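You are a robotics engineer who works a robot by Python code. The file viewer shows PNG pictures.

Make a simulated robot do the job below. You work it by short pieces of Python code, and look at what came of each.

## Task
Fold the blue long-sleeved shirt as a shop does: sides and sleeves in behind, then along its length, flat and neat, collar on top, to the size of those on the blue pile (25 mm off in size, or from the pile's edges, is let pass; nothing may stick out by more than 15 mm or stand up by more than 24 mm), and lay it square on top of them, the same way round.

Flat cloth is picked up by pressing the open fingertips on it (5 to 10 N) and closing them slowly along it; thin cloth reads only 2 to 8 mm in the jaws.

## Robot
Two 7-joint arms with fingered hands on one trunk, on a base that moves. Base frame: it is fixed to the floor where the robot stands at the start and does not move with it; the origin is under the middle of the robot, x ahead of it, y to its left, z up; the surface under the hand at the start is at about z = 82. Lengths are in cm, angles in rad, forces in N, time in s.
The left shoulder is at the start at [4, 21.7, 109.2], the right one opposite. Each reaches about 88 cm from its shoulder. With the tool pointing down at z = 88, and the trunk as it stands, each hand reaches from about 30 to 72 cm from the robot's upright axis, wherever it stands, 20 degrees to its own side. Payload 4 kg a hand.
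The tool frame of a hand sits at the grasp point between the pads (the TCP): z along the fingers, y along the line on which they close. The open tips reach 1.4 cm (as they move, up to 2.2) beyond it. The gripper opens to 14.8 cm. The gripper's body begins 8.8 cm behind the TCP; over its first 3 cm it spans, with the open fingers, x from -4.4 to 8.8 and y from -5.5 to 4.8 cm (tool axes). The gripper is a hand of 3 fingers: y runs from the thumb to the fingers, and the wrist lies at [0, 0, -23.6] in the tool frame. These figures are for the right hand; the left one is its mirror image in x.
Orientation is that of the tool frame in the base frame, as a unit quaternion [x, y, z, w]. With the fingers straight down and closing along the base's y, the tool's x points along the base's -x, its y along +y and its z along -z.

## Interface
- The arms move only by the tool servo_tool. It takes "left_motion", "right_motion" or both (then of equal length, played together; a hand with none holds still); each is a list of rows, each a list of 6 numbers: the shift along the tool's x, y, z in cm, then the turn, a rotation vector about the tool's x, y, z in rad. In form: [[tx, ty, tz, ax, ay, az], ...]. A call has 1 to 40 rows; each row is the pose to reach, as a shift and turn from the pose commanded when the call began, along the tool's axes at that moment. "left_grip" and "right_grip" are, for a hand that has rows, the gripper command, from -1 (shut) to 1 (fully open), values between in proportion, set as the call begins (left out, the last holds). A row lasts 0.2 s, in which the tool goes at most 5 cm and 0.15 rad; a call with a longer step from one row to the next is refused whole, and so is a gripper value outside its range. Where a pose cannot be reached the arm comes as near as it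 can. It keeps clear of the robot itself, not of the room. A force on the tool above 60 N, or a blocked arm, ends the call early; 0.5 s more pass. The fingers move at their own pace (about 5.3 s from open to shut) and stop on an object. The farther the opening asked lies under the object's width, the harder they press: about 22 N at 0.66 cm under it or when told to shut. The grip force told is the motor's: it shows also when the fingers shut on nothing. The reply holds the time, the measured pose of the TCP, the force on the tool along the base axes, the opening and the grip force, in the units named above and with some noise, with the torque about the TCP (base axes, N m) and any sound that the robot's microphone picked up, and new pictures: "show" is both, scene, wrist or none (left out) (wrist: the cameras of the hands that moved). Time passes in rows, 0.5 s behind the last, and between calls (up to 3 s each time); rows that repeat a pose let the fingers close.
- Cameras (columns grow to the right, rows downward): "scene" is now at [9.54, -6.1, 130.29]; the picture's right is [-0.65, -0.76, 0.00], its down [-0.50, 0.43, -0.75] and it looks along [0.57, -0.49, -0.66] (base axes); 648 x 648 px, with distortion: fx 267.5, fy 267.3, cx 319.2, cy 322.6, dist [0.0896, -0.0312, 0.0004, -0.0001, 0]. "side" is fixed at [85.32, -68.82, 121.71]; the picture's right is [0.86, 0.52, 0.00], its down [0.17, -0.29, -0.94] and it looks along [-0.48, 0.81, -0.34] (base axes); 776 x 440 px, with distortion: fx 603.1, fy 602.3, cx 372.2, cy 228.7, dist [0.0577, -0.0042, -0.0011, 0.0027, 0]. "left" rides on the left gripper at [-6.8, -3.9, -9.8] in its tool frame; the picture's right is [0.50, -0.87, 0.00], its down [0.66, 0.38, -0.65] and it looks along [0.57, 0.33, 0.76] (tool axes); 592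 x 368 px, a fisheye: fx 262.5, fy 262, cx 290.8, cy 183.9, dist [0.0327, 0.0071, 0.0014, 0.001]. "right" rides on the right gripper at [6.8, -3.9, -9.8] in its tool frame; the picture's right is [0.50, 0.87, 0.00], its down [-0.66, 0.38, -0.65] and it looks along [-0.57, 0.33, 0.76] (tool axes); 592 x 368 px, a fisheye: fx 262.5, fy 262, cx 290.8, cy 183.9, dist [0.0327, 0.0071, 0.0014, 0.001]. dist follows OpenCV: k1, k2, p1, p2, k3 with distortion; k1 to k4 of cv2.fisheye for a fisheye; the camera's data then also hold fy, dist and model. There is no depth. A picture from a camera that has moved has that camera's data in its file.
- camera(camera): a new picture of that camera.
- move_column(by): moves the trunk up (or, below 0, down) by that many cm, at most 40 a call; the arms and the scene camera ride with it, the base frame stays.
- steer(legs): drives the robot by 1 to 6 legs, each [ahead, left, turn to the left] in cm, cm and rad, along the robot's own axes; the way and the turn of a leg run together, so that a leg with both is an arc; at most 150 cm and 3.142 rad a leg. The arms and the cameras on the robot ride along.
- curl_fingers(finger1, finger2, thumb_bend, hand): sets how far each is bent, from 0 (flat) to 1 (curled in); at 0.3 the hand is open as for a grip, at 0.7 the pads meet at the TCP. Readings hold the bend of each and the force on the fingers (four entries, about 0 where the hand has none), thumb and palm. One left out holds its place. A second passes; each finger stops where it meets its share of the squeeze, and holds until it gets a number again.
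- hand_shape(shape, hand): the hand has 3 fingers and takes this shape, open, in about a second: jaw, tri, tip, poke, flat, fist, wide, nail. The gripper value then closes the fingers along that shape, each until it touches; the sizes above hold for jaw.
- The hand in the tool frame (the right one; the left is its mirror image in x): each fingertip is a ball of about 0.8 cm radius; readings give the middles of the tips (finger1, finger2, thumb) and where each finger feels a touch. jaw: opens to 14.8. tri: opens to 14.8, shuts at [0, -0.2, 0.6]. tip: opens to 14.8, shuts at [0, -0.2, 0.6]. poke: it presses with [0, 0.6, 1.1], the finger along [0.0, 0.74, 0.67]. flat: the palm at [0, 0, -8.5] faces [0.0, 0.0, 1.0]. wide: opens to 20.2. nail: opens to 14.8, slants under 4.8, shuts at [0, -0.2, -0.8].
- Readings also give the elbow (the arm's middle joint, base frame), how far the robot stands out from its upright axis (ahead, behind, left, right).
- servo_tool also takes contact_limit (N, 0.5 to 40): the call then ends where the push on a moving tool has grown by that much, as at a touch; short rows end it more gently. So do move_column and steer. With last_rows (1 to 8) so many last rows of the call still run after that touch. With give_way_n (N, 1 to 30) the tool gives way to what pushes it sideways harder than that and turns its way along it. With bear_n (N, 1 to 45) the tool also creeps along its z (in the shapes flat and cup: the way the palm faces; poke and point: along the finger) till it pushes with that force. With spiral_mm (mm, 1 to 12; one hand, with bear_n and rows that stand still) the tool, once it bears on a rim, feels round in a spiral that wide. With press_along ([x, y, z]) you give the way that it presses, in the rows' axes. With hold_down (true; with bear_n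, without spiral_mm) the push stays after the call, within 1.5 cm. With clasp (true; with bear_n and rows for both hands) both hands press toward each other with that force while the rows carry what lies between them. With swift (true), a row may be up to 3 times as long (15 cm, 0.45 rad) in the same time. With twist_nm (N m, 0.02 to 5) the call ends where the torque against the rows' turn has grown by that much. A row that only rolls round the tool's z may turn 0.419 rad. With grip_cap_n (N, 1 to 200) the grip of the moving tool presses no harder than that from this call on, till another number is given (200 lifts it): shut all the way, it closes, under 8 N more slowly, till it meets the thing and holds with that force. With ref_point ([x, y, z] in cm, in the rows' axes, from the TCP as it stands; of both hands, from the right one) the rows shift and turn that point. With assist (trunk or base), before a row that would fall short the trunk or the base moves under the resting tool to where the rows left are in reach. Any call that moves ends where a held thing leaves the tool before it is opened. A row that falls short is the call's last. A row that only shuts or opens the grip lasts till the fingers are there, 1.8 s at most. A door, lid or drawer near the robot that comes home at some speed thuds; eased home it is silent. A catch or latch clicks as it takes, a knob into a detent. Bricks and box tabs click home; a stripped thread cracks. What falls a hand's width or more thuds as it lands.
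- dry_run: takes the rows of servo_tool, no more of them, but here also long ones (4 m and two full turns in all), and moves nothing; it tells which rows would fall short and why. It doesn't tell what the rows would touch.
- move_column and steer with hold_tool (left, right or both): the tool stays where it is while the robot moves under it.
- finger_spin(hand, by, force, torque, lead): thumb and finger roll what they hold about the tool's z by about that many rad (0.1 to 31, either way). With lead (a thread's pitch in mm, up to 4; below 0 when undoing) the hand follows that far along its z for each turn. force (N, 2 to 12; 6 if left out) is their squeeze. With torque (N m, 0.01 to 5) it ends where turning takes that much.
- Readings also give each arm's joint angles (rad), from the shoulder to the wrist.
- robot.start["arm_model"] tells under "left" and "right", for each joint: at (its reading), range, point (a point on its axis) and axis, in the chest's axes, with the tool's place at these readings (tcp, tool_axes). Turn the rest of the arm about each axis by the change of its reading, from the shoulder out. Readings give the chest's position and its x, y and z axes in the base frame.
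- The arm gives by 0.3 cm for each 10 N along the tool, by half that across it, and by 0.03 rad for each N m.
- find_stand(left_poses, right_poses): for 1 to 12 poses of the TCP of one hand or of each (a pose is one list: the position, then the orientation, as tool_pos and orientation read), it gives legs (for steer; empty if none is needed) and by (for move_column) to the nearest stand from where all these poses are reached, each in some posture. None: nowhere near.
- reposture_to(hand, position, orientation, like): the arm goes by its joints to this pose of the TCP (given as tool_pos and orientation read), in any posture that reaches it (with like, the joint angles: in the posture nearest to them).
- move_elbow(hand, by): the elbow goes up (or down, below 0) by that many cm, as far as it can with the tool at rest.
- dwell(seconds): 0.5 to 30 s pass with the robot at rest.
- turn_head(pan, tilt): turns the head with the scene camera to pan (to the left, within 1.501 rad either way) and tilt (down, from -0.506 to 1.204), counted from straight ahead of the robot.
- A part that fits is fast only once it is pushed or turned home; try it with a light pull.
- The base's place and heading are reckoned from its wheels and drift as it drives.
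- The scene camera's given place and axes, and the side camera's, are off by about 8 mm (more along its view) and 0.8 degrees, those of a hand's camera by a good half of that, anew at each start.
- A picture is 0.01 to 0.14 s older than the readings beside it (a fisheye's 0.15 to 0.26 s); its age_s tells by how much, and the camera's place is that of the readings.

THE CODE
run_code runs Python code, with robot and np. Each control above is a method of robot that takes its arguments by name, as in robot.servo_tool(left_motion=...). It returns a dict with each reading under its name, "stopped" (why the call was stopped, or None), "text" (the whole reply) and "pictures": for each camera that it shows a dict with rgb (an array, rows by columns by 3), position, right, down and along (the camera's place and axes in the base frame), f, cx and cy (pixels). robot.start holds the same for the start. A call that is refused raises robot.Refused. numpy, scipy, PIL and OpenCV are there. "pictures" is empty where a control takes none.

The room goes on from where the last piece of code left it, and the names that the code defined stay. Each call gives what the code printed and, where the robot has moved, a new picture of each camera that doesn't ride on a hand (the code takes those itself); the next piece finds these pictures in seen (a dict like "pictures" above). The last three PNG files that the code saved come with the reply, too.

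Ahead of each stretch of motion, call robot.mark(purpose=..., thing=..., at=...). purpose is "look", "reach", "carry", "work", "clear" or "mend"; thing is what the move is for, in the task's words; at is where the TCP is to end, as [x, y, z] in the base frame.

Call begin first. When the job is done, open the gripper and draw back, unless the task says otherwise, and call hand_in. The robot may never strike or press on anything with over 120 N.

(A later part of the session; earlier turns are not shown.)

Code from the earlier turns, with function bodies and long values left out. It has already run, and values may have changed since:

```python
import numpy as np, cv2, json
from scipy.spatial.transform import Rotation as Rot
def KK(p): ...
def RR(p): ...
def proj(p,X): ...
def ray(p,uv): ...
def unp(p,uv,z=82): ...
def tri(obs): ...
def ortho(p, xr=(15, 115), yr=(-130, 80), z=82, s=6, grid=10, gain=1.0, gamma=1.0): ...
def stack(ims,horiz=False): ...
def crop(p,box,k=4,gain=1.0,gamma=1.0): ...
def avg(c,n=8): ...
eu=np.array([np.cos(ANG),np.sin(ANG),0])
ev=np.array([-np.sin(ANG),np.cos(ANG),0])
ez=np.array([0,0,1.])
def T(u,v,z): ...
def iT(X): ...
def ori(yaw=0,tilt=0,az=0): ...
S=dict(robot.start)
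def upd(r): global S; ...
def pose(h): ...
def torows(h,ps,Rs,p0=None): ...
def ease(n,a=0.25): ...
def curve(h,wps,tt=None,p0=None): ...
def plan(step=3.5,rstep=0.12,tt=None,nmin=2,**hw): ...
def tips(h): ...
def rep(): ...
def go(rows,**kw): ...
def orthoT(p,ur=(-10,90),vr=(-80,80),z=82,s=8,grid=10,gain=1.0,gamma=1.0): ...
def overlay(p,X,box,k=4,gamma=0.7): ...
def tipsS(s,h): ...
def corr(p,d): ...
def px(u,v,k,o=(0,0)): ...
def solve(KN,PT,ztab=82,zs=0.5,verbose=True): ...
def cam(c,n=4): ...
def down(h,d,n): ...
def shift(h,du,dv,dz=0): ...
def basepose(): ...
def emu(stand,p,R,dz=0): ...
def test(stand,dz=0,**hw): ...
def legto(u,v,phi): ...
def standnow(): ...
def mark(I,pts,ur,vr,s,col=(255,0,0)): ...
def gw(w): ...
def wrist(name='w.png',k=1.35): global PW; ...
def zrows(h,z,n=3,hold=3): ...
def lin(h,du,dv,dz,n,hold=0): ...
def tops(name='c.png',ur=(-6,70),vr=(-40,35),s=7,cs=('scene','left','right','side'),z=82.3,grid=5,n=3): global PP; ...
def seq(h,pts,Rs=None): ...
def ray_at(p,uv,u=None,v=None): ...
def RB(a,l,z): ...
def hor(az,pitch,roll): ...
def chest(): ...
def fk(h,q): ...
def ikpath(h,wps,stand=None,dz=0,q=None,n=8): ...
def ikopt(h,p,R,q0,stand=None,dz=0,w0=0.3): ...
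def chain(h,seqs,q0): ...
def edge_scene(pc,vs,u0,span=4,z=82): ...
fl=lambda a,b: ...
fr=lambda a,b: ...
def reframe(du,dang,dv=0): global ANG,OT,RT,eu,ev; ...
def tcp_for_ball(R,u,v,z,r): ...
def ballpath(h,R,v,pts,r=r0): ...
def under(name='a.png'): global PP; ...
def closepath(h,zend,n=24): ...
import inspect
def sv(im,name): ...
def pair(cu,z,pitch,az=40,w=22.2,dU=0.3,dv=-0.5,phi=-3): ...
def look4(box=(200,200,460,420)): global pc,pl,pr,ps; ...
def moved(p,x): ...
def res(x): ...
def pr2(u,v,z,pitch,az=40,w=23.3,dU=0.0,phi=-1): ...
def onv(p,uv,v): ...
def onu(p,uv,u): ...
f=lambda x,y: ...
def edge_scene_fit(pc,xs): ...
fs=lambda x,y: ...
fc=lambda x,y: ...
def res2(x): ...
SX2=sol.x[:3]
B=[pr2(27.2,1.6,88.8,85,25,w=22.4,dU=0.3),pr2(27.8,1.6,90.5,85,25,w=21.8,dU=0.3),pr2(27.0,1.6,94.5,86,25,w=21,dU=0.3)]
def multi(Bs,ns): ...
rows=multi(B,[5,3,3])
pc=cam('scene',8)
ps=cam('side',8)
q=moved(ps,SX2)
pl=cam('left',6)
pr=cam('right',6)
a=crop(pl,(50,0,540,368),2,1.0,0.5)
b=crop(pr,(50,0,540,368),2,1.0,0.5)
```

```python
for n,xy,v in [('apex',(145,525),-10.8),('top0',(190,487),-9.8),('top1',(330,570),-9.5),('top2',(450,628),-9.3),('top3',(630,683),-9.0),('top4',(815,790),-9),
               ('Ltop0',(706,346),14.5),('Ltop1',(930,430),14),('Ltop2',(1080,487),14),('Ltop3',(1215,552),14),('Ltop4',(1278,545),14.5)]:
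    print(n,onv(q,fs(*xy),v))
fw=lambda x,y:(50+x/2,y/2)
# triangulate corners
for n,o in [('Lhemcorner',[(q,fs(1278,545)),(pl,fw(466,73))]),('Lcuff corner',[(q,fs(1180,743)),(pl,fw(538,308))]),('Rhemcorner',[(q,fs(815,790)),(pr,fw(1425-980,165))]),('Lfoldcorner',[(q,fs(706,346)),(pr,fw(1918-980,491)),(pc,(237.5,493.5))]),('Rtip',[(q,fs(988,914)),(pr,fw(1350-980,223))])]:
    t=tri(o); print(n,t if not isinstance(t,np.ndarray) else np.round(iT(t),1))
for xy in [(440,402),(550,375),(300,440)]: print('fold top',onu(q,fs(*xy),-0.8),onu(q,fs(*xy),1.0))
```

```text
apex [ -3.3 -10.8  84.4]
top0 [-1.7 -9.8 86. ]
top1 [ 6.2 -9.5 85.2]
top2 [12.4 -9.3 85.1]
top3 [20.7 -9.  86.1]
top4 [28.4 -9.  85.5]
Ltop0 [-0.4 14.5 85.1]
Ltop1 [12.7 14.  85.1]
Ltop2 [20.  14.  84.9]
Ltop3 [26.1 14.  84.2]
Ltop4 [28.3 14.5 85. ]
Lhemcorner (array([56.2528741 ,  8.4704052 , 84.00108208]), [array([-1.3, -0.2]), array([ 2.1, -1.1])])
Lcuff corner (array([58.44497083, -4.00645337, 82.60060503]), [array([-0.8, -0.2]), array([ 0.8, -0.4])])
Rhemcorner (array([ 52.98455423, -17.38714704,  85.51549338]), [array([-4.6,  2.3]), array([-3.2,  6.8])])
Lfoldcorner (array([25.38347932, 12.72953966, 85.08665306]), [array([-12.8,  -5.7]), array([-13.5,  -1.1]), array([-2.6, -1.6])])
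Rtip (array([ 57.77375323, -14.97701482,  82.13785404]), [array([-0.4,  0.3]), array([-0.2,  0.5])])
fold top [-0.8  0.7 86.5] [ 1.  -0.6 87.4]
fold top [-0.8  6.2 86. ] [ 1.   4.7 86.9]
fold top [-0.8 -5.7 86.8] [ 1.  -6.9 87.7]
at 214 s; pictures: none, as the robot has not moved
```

```python
B=[pr2(19,1.8,93.5,88,25,w=18),pr2(11.5,1.8,90.5,90,25,w=15.6),pr2(10.5,1.8,87.3,90,25,w=15.4)]
robot.mark(purpose='reach',thing='folded blue shirt (slide it so that its fold overhangs the edge)',at=[float(x) for x in T(10.5,-5.9,84.6)])
rows=plan(step=2.6,left=[b[0] for b in B],right=[b[1] for b in B]); print(len(rows['left_motion']),robot.dry_run(**rows)['text'].split('\n')[0])
r=go(rows); rep()
b=pr2(10.5,1.8,84.4,90,25,w=15.4)
rows=multi([b],[6])
r=go(rows,contact_limit=3.5); rep()
pc=cam('scene',8); ps=cam('side',8); q=moved(ps,SX2)
sv(crop(ps,(160,150,560,420),4,1.0,0.55),'b.png')
sv(orthoT(pc,(-12,40),(-22,26),85,20,5,1.0,0.55),'a.png')
```

```text
11 every row is in reach
t 217.7 stopped None base [-10.3, 7.01, -0.199] chest z 108.99
left uvz [10.53  9.51 87.32] F [-0.5, -0.1, 0.6] w 3.88 gf 0.0 ff [0.0, 0.0, 0.0, 0.0, 0.0, 0.0] q [ 1.43  0.4  -1.3   1.75 -2.48  2.26  1.13] elb [  1.  35. 105.]
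   tips [[8.04, 10.76, 86.69], [10.71, 6.74, 86.74], [12.9, 11.1, 86.68]]
right uvz [10.54 -6.   87.26] F [0.3, 0.6, 0.9] w 4.18 gf 0.0 ff [0.1, 0.0, 0.0, 0.1, 0.0, 0.0] q [ 1.44  0.41 -1.32  1.74 -2.46  2.23  1.12] elb [ -0. -31. 105.]
   tips [[8.0, -7.25, 86.7], [10.9, -3.18, 86.67], [12.88, -7.62, 86.66]]
t 219.4 stopped stopped in row 6 (right hand): the force on the tool changed by as much as was asked; the commanded pose now lies on the row's line, as far along as the tool got base [-10.3, 7.01, -0.199] chest z 108.93
left uvz [10.49  9.49 85.27] F [-1.0, 0.4, 0.0] w 3.88 gf 0.1 ff [0.0, 0.1, 0.0, 0.1, 0.0, 0.1] q [ 1.4   0.4  -1.32  1.76 -2.5   2.23  1.15] elb [  1.  35. 104.]
   tips [[8.01, 10.73, 84.64], [10.68, 6.72, 84.67], [12.86, 11.09, 84.67]]
right uvz [10.48 -5.89 85.48] F [0.9, 0.6, 3.1] w 3.98 gf 0.0 ff [0.0, 0.0, 0.0, 0.1, 0.1, 0.0] q [ 1.4   0.41 -1.31  1.75 -2.49  2.23  1.11] elb [ -1. -31. 104.]
   tips [[7.96, -7.04, 84.87], [10.81, -3.13, 84.85], [12.82, -7.51, 84.88]]
at 219 s; pictures: scene, side, b.png, a.png
```

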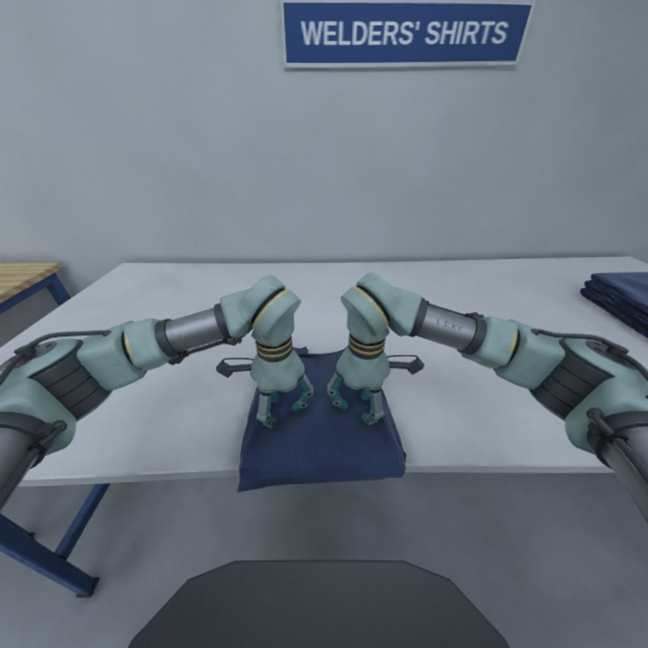

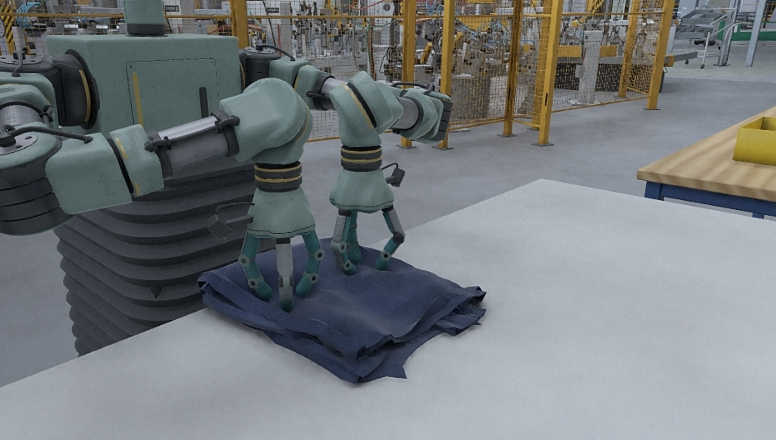

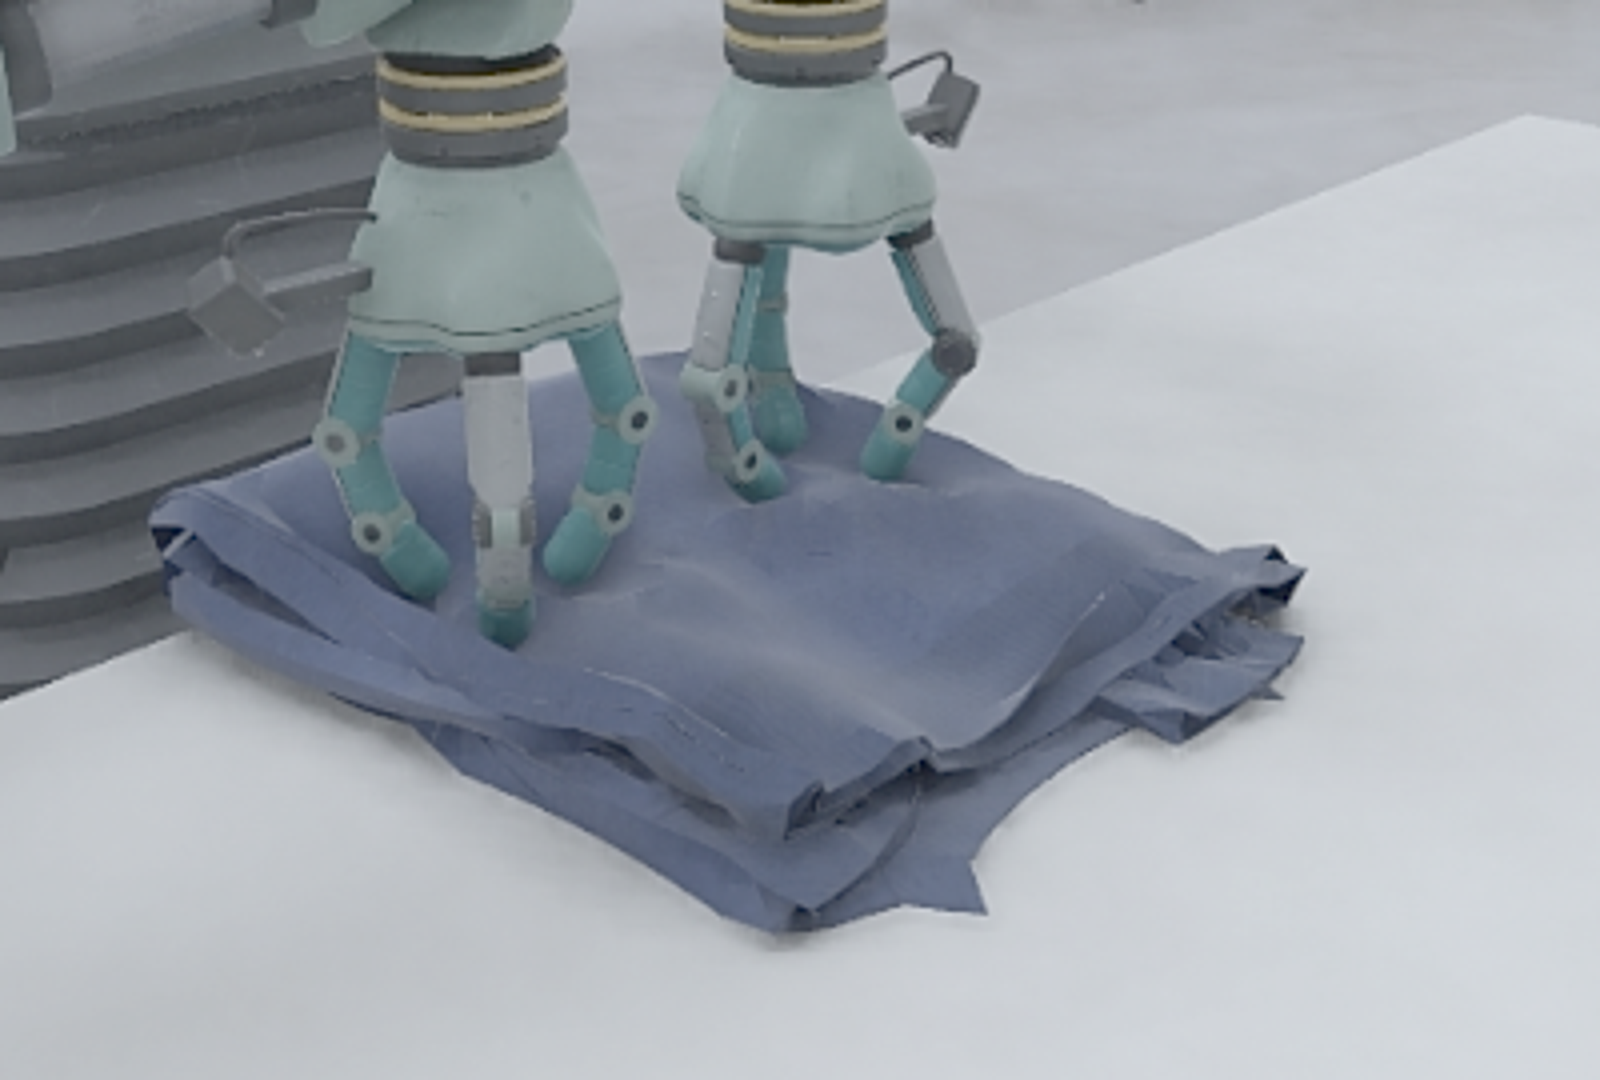

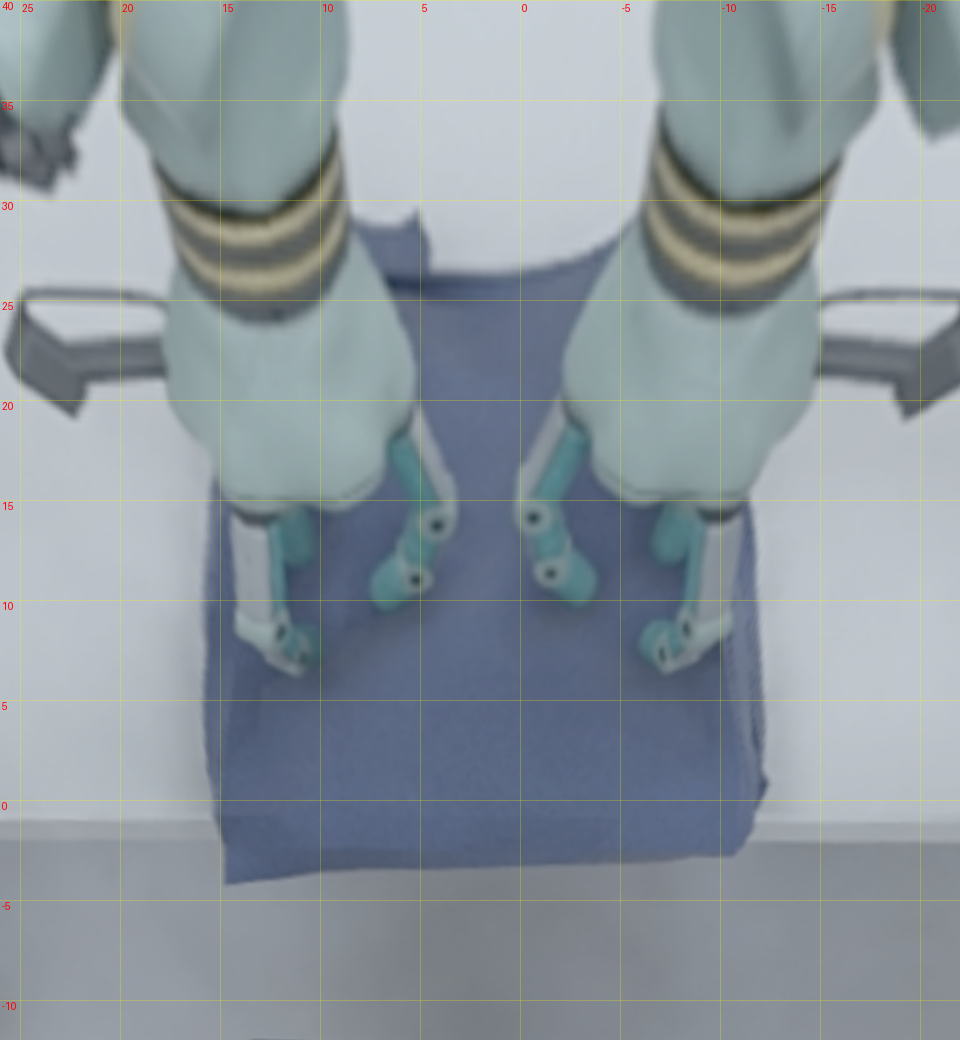

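```python
robot.mark(purpose='work',thing='folded blue shirt (slide it so that its fold overhangs the edge)',at=[float(x) for x in T(7.2,-5.9,85)])
def dragrows(du,nstill,n,hold=0):
    out={}
    for h in ['left','right']:
        p0,R0=pose(h); d=R0.T@(eu*du) if isinstance(R0,np.ndarray) else R0.inv().apply(eu*du)
        out[h+'_motion']=[[0,0,0,0,0,0]]*nstill+[[float(d[0]*k/n),float(d[1]*k/n),0,0,0,0] for k in range(1,n+1)]+[[float(d[0]),float(d[1]),0,0,0,0]]*hold
    return out
rows=dragrows(-1.7,8,4); print(rows['left_motion'][-1],rows['right_motion'][-1])
r=go(rows,bear_n=4); rep()
pc=cam('scene',8); ps=cam('side',8); q=moved(ps,SX2)
sv(crop(ps,(160,150,560,420),4,1.0,0.55),'b.png')
sv(orthoT(pc,(-12,40),(-22,26),85,20,5,1.0,0.55),'a.png')
```

```text
[-0.9513071260023002, 1.4088876367600591, 0, 0, 0, 0] [0.9932291848694367, 1.379669349165115, 0, 0, 0, 0]
t 222.5 stopped None base [-10.3, 7.01, -0.199] chest z 108.93
left uvz [ 8.78  9.49 84.63] F [0.8, -0.6, 0.7] w 3.23 gf 2.6 ff [0.1, 0.0, 0.0, 0.0, 0.0, 0.1] q [ 1.38  0.41 -1.32  1.83 -2.51  2.24  1.2 ] elb [  1.  36. 103.]
   tips [[7.47, 10.01, 84.47], [8.91, 7.87, 84.4], [10.43, 10.62, 84.38]]
right uvz [ 8.88 -5.9  85.44] F [2.0, 0.4, 3.0] w 3.97 gf 0.1 ff [0.1, 0.1, 0.1, 0.0, 0.0, 0.0] q [ 1.39  0.42 -1.31  1.82 -2.5   2.24  1.16] elb [ -1. -32. 104.]
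   tips [[6.36, -7.06, 84.83], [9.18, -3.02, 84.83], [11.22, -7.52, 84.84]]
at 223 s; pictures: scene, side, b.png, a.png
```

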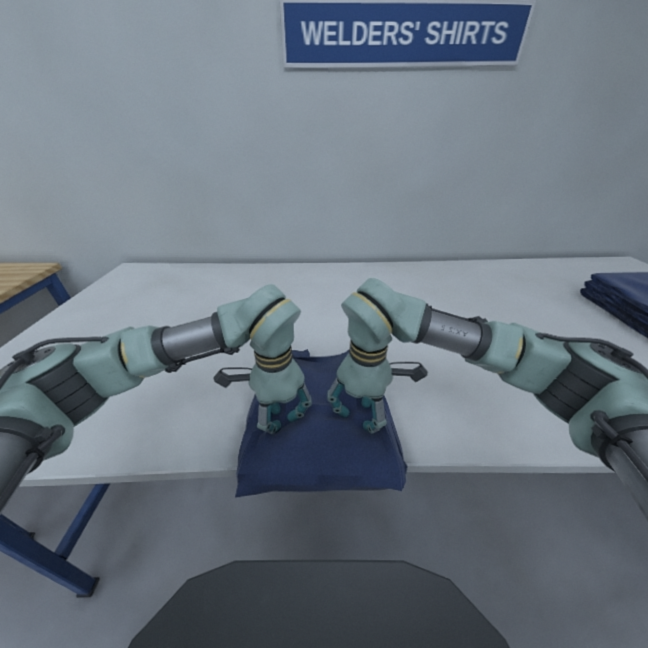

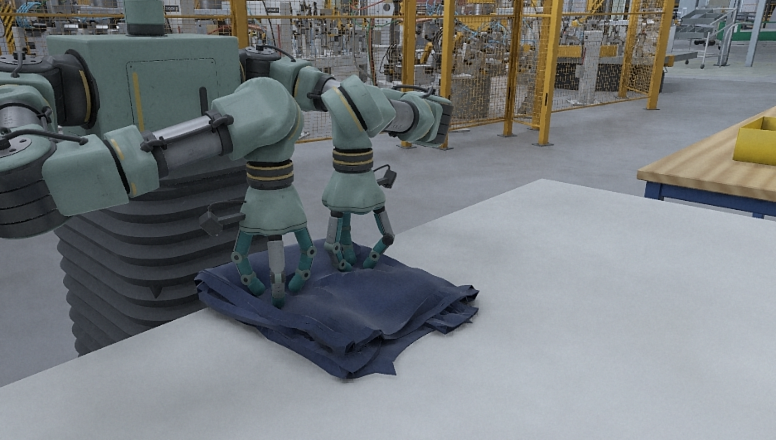

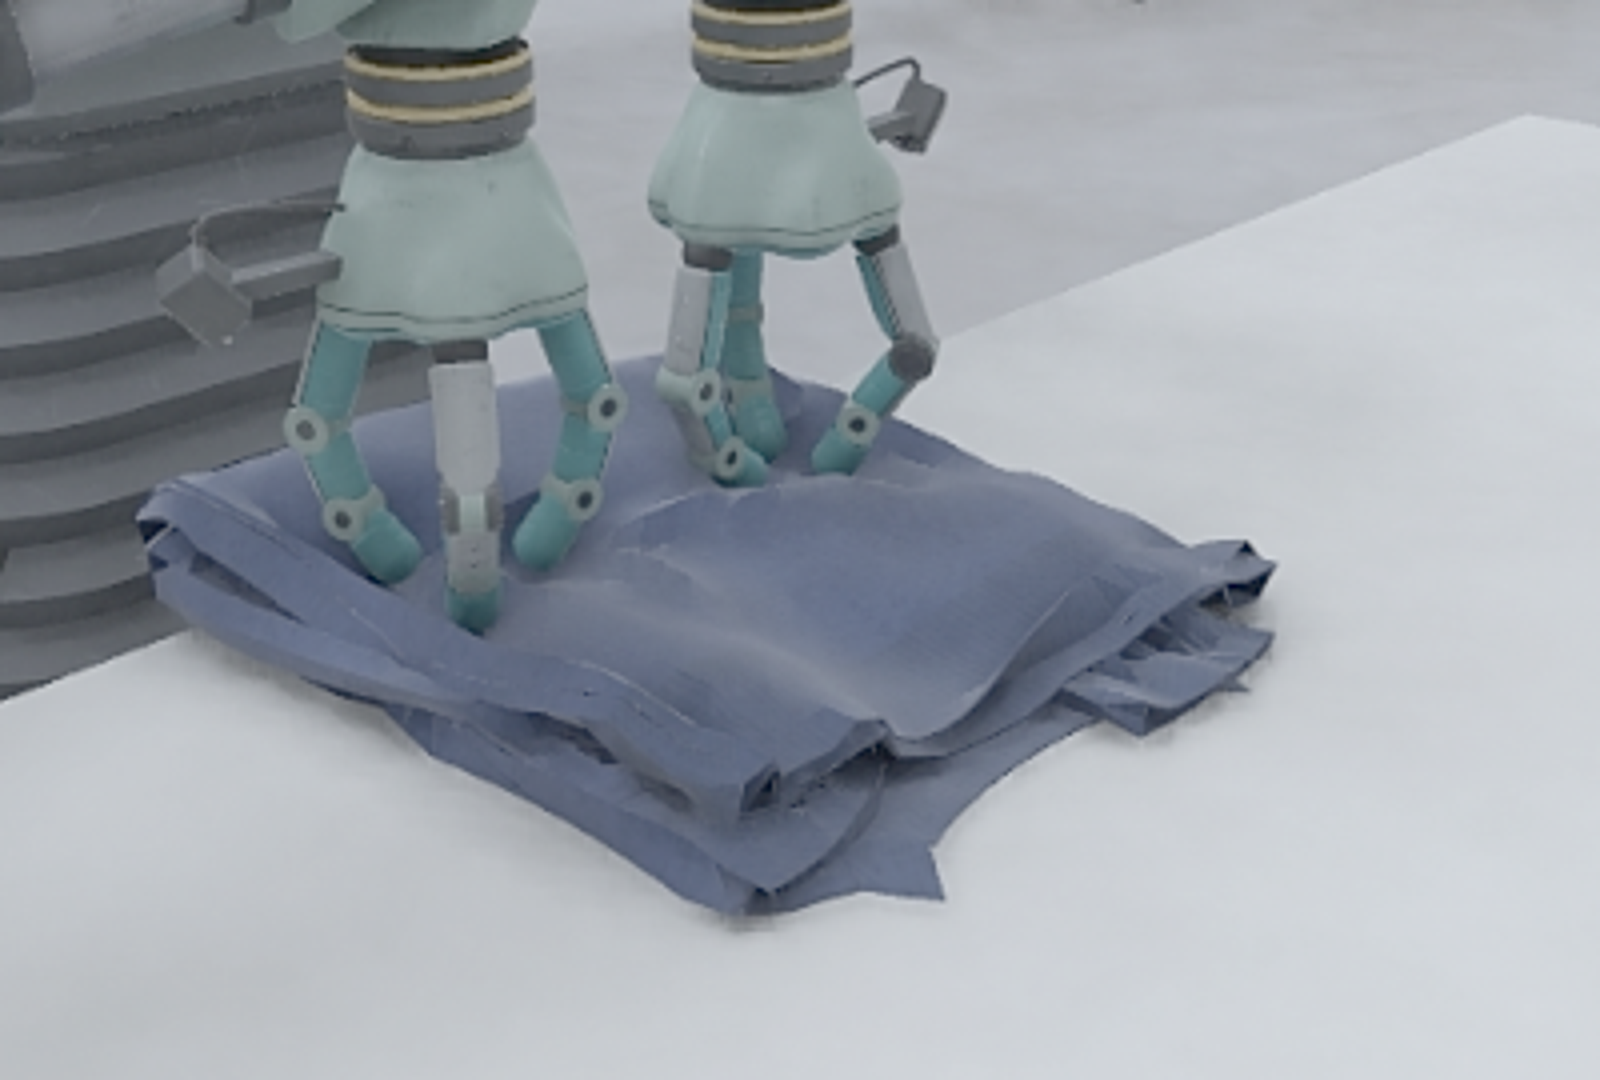

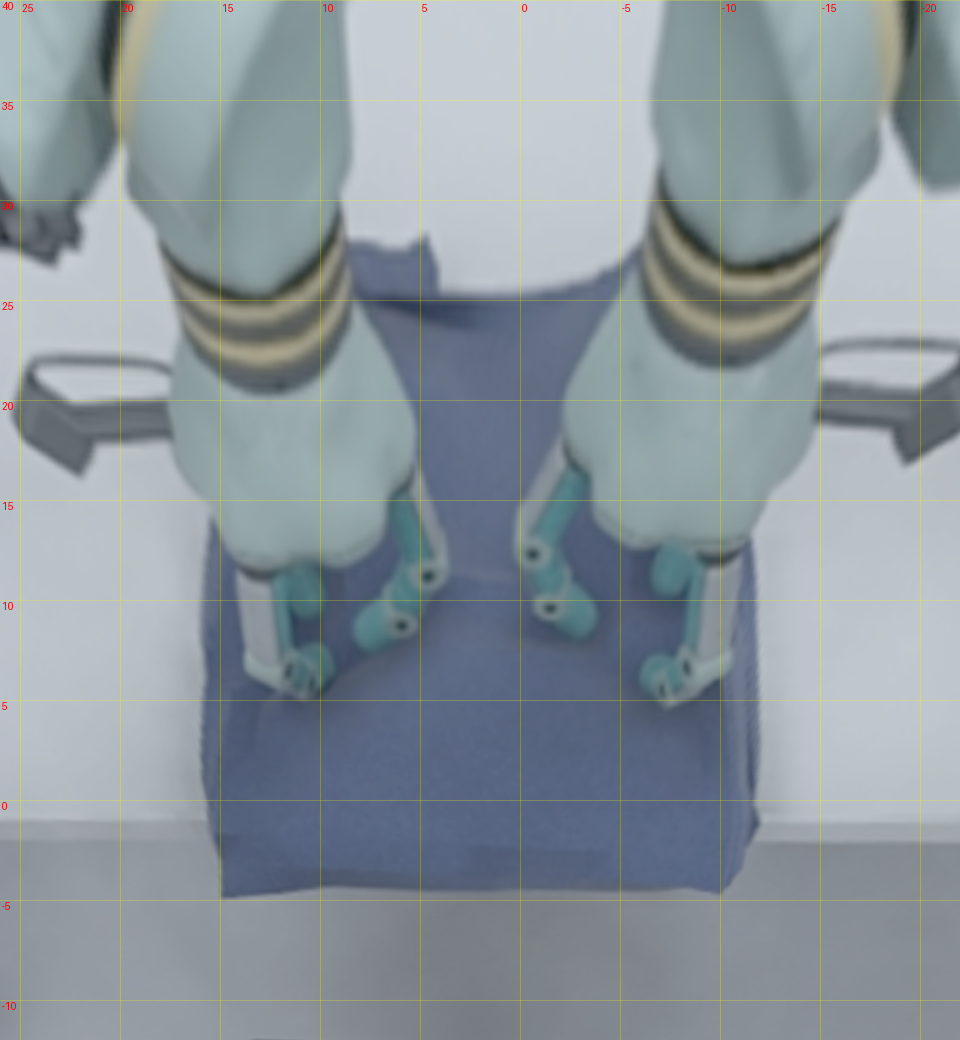

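```python
pl0,Rl0=pose('left'); pr0,Rr0=pose('right')
l0=iT(pl0); r0=iT(pr0); print(l0,r0)
def pp(lu,lv,lz,ru,rv,rz,pitch=90,az=25): return (T(lu,lv,lz),hor(-az-1,pitch,120)),(T(ru,rv,rz),hor(az-1,pitch,-120))
rows={}
for h,du in [('left',-2.2),('right',-1.8)]:
    p0,R0=pose(h); d=R0.T@(eu*du) if isinstance(R0,np.ndarray) else R0.inv().apply(eu*du)
    rows[h+'_motion']=[[float(d[0]*k/5),float(d[1]*k/5),0,0,0,0] for k in range(1,6)]+[[float(d[0]),float(d[1]),-z,0,0,0] for z in (0.0,0.8,2.0,3.6,5.4)]
r=go(rows); rep()
pc=cam('scene',8); ps=cam('side',8); q=moved(ps,SX2)
sv(crop(ps,(140,150,540,420),4,1.0,0.55),'b.png')
sv(orthoT(pc,(-12,40),(-22,26),85,20,5,1.0,0.55),'a.png')
pl=cam('left',6); pr=cam('right',6)
a=crop(pl,(50,0,540,368),2,1.0,0.5); b=crop(pr,(50,0,540,368),2,1.0,0.5)
sv(np.hstack([np.asarray(a),np.asarray(b)]),'c.png')
```

```text
[ 8.78112827  9.49280195 84.63      ] [ 8.87906934 -5.90317829 85.44      ]
t 225.5 stopped None base [-10.31, 7.01, -0.199] chest z 108.87
left uvz [ 6.61  9.43 90.04] F [-0.6, -0.3, -0.1] w 4.14 gf 0.0 ff [0.0, 0.1, 0.0, 0.1, 0.0, 0.0] q [ 1.5   0.42 -1.32  1.9  -2.39  2.28  1.27] elb [  1.  36. 107.]
   tips [[4.07, 10.64, 89.51], [6.75, 6.69, 89.47], [8.9, 11.05, 89.57]]
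right uvz [ 7.03 -5.95 90.71] F [-0.1, 0.5, 0.3] w 3.82 gf 0.2 ff [0.1, 0.1, 0.1, 0.0, 0.0, 0.0] q [ 1.49  0.43 -1.28  1.88 -2.42  2.33  1.18] elb [ -1. -32. 107.]
   tips [[4.51, -7.11, 90.1], [7.27, -3.2, 90.1], [9.36, -7.57, 90.11]]
at 226 s; pictures: scene, side, b.png, a.png, c.png
```

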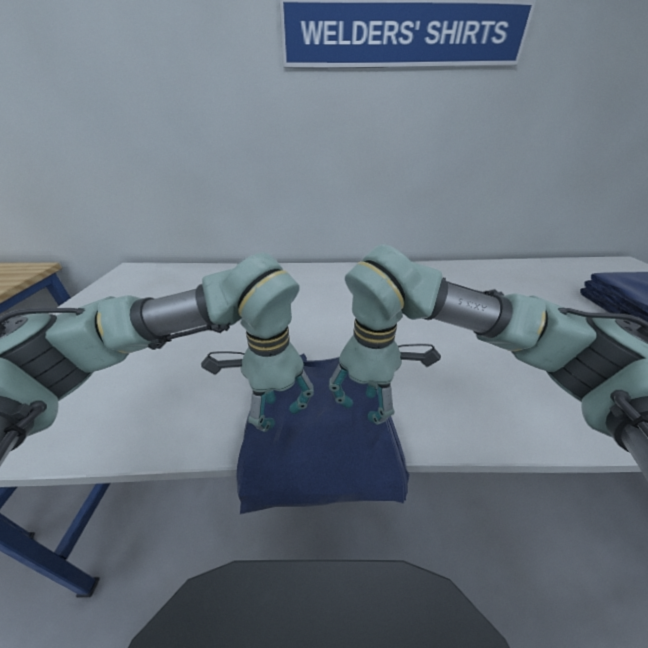

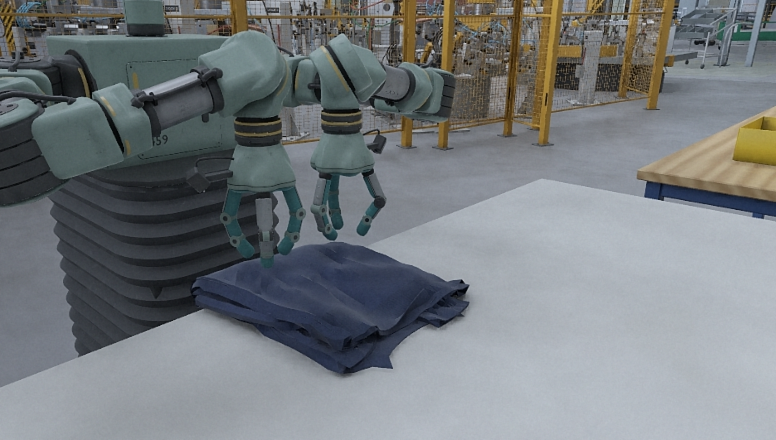

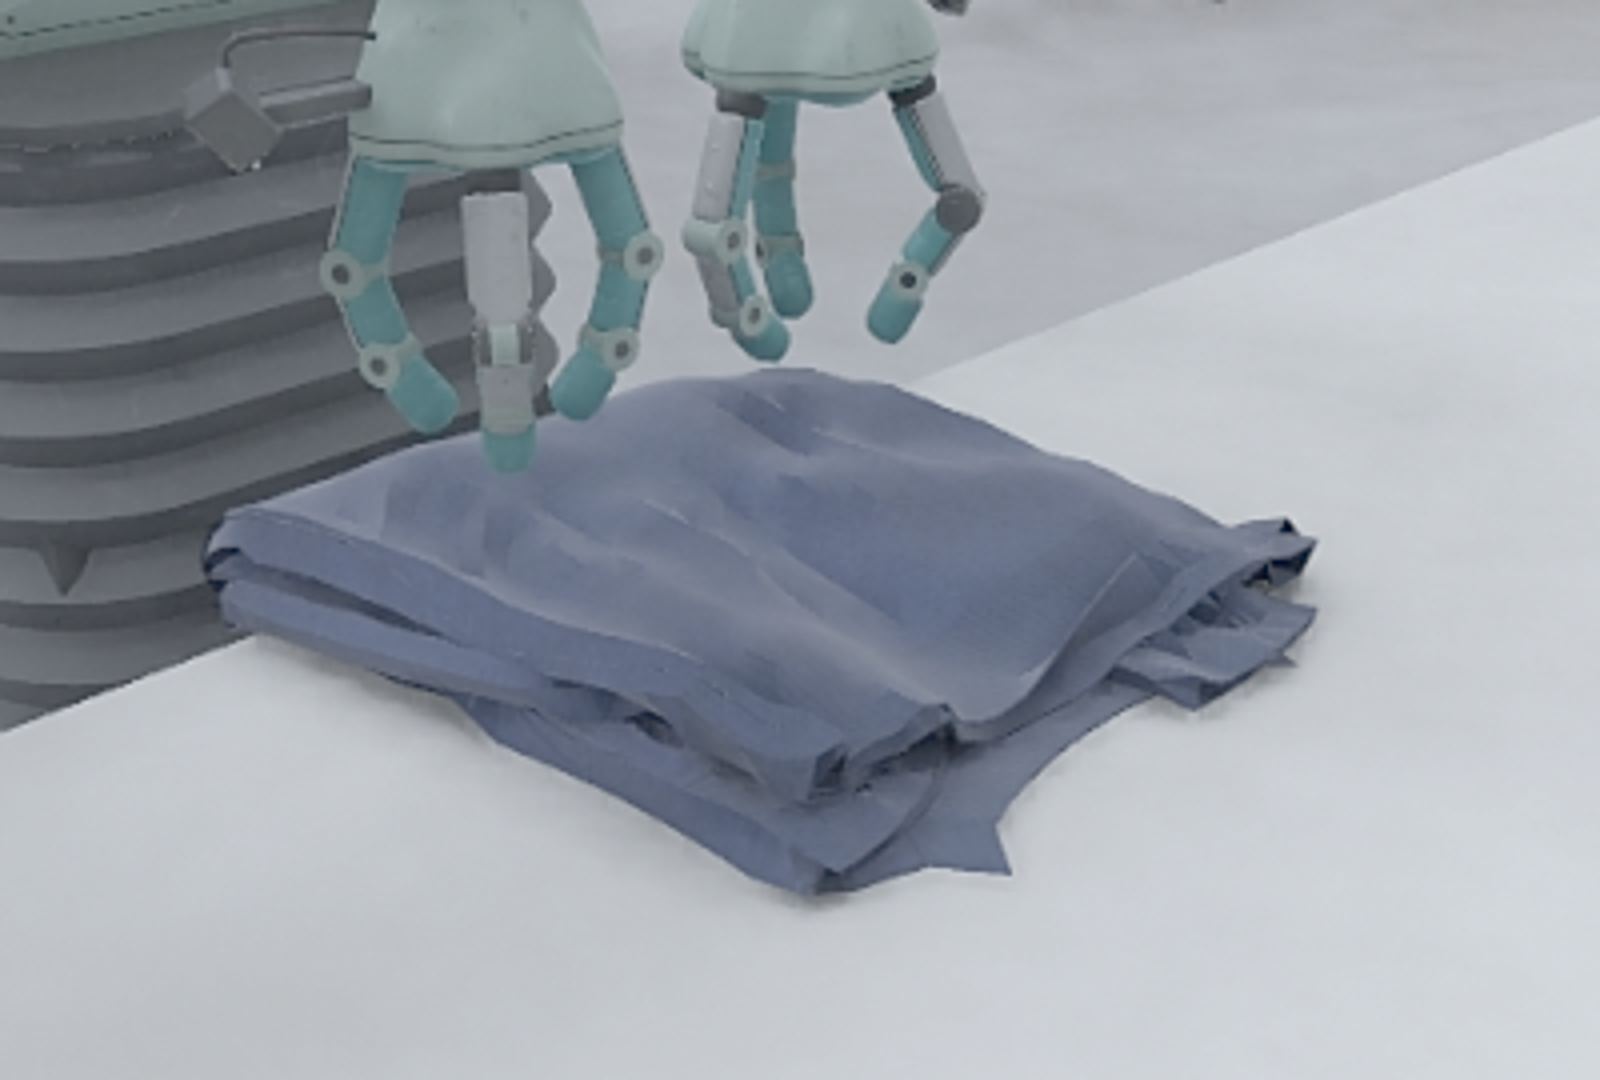

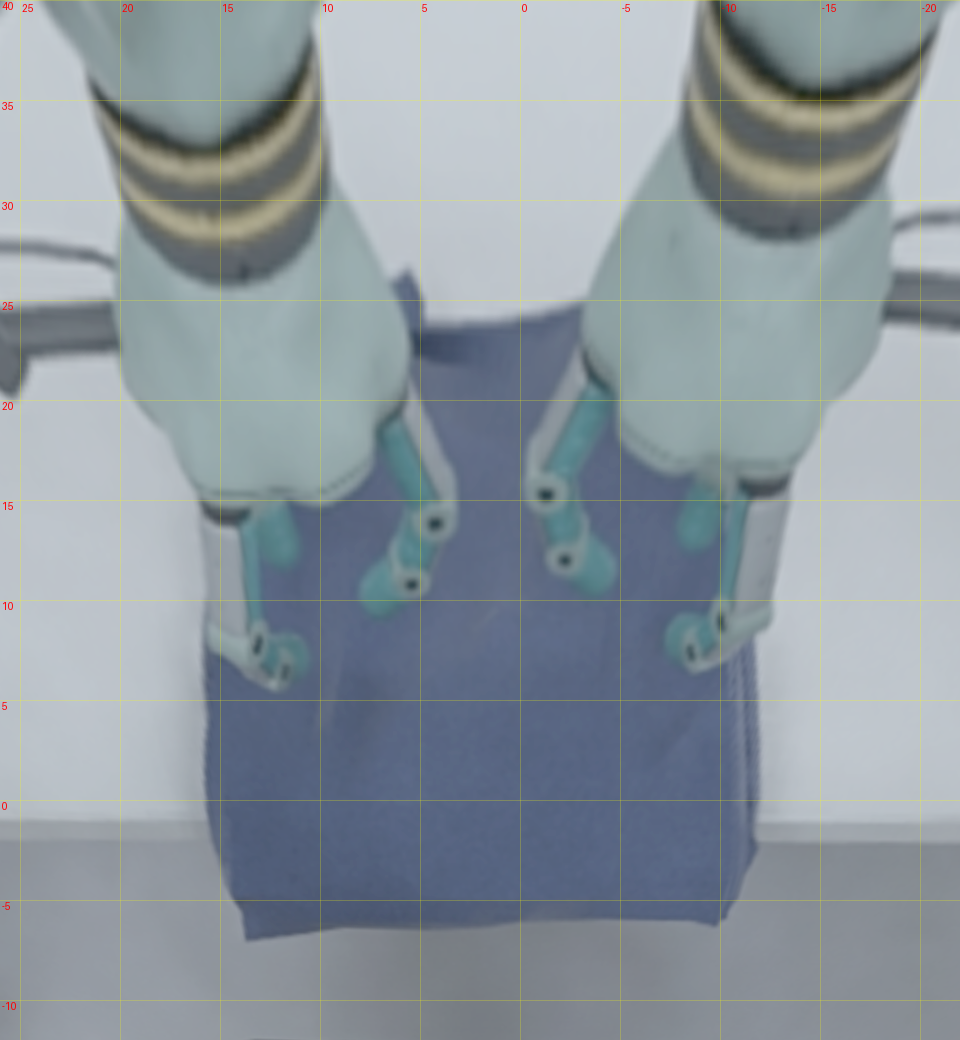

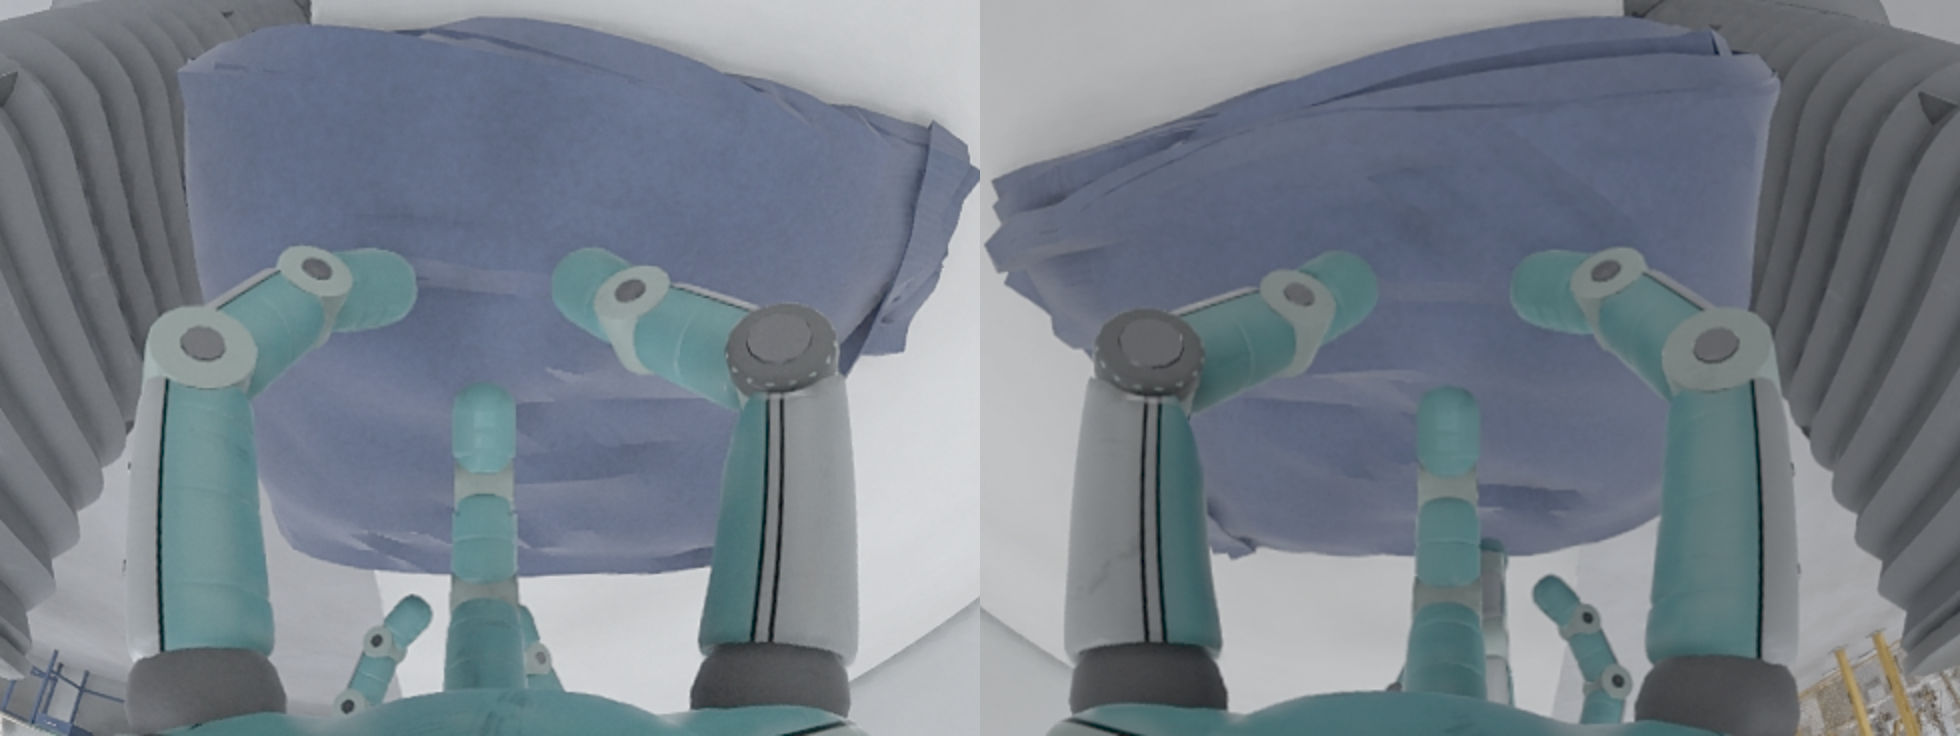

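```python
fs2=lambda x,y:(140+x/4,150+y/4)
for n,xy,z in [('Ltip',(1298,667),82.2),('Rtip',(1011,876),82.2),('Rcorner',(820,895),82.3),('Lcuff',(1197,709),82.4),('Lcuff2',(1318,608),83)]:
    print(n,np.round(iT(unp(q,fs2(*xy),z)),1))
for n,xy,v in [('apex',(203,560),-10.8),('top',(228,515),-10),('bot',(225,620),-11.3)]:
    print(n,onv(q,fs2(*xy),v))
for n,o in [('Lfoldcorner',[(pl,fw(178,72)),(pc,(240.5,514.0))]),('Rfoldcorner',[(pr,fw(1778-980,82)),(pc,(404,502.5))])]:
    t=tri(o); print(n,np.round(iT(t[0]),1),t[1])
import dis
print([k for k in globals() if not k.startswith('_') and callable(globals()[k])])
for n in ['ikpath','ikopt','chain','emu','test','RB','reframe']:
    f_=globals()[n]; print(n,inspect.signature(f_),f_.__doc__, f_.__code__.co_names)
print(S['stands out'],S['trunk travel left (down, up)'],S['chest position'])
```

```text
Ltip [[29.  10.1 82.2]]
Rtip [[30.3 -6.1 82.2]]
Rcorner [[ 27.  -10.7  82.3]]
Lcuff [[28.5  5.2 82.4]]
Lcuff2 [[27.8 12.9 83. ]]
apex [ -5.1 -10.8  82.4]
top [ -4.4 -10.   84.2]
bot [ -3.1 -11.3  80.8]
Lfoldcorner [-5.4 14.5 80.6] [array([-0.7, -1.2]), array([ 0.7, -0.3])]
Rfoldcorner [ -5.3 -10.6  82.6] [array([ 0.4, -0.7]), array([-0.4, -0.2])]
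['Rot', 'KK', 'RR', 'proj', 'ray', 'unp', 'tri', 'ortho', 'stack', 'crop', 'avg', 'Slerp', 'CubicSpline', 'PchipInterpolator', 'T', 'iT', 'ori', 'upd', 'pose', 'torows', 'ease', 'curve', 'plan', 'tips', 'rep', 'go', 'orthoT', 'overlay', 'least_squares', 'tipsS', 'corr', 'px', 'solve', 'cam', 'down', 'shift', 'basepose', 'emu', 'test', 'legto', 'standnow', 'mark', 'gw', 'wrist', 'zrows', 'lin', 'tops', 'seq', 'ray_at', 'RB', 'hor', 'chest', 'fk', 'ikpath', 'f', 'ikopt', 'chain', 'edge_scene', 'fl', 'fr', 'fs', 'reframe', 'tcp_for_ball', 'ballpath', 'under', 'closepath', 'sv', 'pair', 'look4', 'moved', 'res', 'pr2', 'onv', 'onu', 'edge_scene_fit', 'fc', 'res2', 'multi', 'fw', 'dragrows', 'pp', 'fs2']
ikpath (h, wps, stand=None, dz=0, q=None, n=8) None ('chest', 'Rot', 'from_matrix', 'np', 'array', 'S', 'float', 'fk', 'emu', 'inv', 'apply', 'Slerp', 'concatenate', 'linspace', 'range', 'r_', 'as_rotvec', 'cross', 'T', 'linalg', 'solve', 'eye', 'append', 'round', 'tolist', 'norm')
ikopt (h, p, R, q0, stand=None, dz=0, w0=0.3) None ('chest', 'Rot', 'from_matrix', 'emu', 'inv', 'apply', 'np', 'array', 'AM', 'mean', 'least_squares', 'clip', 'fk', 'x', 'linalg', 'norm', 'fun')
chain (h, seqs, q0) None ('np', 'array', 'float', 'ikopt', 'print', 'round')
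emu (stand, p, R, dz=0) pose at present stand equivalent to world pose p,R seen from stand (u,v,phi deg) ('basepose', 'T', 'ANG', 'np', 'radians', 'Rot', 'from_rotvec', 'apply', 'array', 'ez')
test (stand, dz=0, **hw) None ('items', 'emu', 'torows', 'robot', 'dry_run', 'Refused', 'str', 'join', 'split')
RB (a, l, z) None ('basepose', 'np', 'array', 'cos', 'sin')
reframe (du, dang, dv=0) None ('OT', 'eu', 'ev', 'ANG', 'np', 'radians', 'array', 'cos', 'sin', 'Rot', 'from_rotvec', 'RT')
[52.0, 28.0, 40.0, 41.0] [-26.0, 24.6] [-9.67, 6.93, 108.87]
at 226 s; pictures: none, as the robot has not moved
```

```python
f7=lambda x,y:(170+x/7,200+y/7)
for n,xy in [('Lsl outer top',(1130,0)),('Lsl outer',(1060,200)),('Lsl outer low',(960,355)),('Lsl inner top',(930,0)),('Lsl inner',(870,250)),('Lsl inner low',(660,425)),('Rsl outer',(330,100)),('Rsl outer low',(350,500)),('Rsl inner',(615,250)),('Rflap inner',(670,330))]:
    print(n,[onu(q,f7(*xy),u).tolist() for u in (-2,0,2)])
def Rv(az,th,roll,phi=0):  # hand level at azimuth az, then turned rigidly by th about the fold line
    return Rot.from_rotvec(ez*np.radians(phi))*Rot.from_rotvec(ev*np.radians(th))*hor(az,0,roll)
print(type(hor(30,0,-120)), np.round(iT(T(0,0,0)+Rv(30,50,-120).apply([0,0,1])),2))
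def pv(u,v,z,th,az=32,w=13.7,phi=0):
    c,s=np.cos(np.radians(phi)),np.sin(np.radians(phi))
    return (T(u-s*w/2,v+c*w/2,z),Rv(-az,th,120,phi)),(T(u+s*w/2,v-c*w/2,z),Rv(az,th,-120,phi))
for az in (25,32,40):
  for su in (-56,-59,-62):
    W=[pv(-8,2,92,30,az),pv(-9,2,85,5,az),pv(-1.3,2,83.5,5,az),pv(-2,2,95,25,az),pv(-4,2,107,50,az),pv(-8,2,118,60,az)]
    print(az,su,test((su,2,0),0,left=[w[0] for w in W],right=[w[1] for w in W])[:200])
```

```text
Lsl outer top [[-2.0, 15.0, 91.2], [-0.0, 13.2, 92.0], [2.0, 11.3, 92.9]]
Lsl outer [[-2.0, 12.6, 86.7], [0.0, 10.8, 87.6], [2.0, 9.0, 88.6]]
Lsl outer low [[-2.0, 9.2, 83.6], [0.0, 7.5, 84.7], [2.0, 5.8, 85.7]]
Lsl inner top [[-2.0, 8.7, 92.6], [0.0, 7.0, 93.4], [2.0, 5.3, 94.2]]
Lsl inner [[-2.0, 6.6, 87.0], [0.0, 5.0, 88.0], [2.0, 3.4, 88.9]]
Lsl inner low [[-2.0, 0.4, 84.5], [0.0, -1.0, 85.5], [2.0, -2.5, 86.6]]
Rsl outer [[-2.0, -7.2, 94.0], [0.0, -8.5, 94.8], [2.0, -9.7, 95.5]]
Rsl outer low [[-2.0, -7.6, 85.3], [0.0, -8.8, 86.3], [2.0, -10.1, 87.3]]
Rsl inner [[-2.0, -0.5, 88.9], [0.0, -1.9, 89.8], [2.0, -3.4, 90.7]]
Rflap inner [[-2.0, 0.9, 86.7], [0.0, -0.6, 87.6], [2.0, -2.1, 88.6]]
<class 'scipy.spatial.transform._rotation.Rotation'> [ 0.56  0.5  -0.66]
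25 -56 left hand would fall short: row 1, 2, 3, 4, 5 (row 1: joint 5 at its end (1 is at the shoulder); short by 1.0 cm and 0.279 rad; another posture of the arm reaches the last pose; with assist the robot 
25 -59 left hand would fall short: row 1, 2, 3, 4 (row 1: joint 5 at its end (1 is at the shoulder); short by 1.5 cm and 0.244 rad; another posture of the arm reaches the last pose; with assist the robot loo
25 -62 left hand would fall short: row 1, 2, 3, 4 (row 1: joint 5 at its end (1 is at the shoulder); short by 1.7 cm and 0.209 rad; another posture of the arm reaches the last pose; with assist the robot loo
32 -56 left hand would fall short: row 1, 2, 3, 4 (row 1: joint 5 at its end (1 is at the shoulder); short by 0.7 cm and 0.227 rad; another posture of the arm reaches the last pose; with assist the robot loo
32 -59 left hand would fall short: row 1, 2, 3, 4 (row 1: joint 5 at its end (1 is at the shoulder); short by 1.1 cm and 0.192 rad; another posture of the arm reaches the last pose; with assist the robot loo
32 -62 left hand would fall short: row 1, 2, 3, 4 (row 1: joint 5 at its end (1 is at the shoulder); short by 1.1 cm and 0.14 rad; another posture of the arm reaches the last pose; with assist the robot look
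40 -56 left hand would fall short: row 2 (row 2: joint 5 at its end (1 is at the shoulder); short by 6.5 cm and 0.401 rad; another posture of the arm reaches the last pose; with assist the robot looks for a 
40 -59 every row is in reach
40 -62 every row is in reach
at 226 s; pictures: scene, side
```

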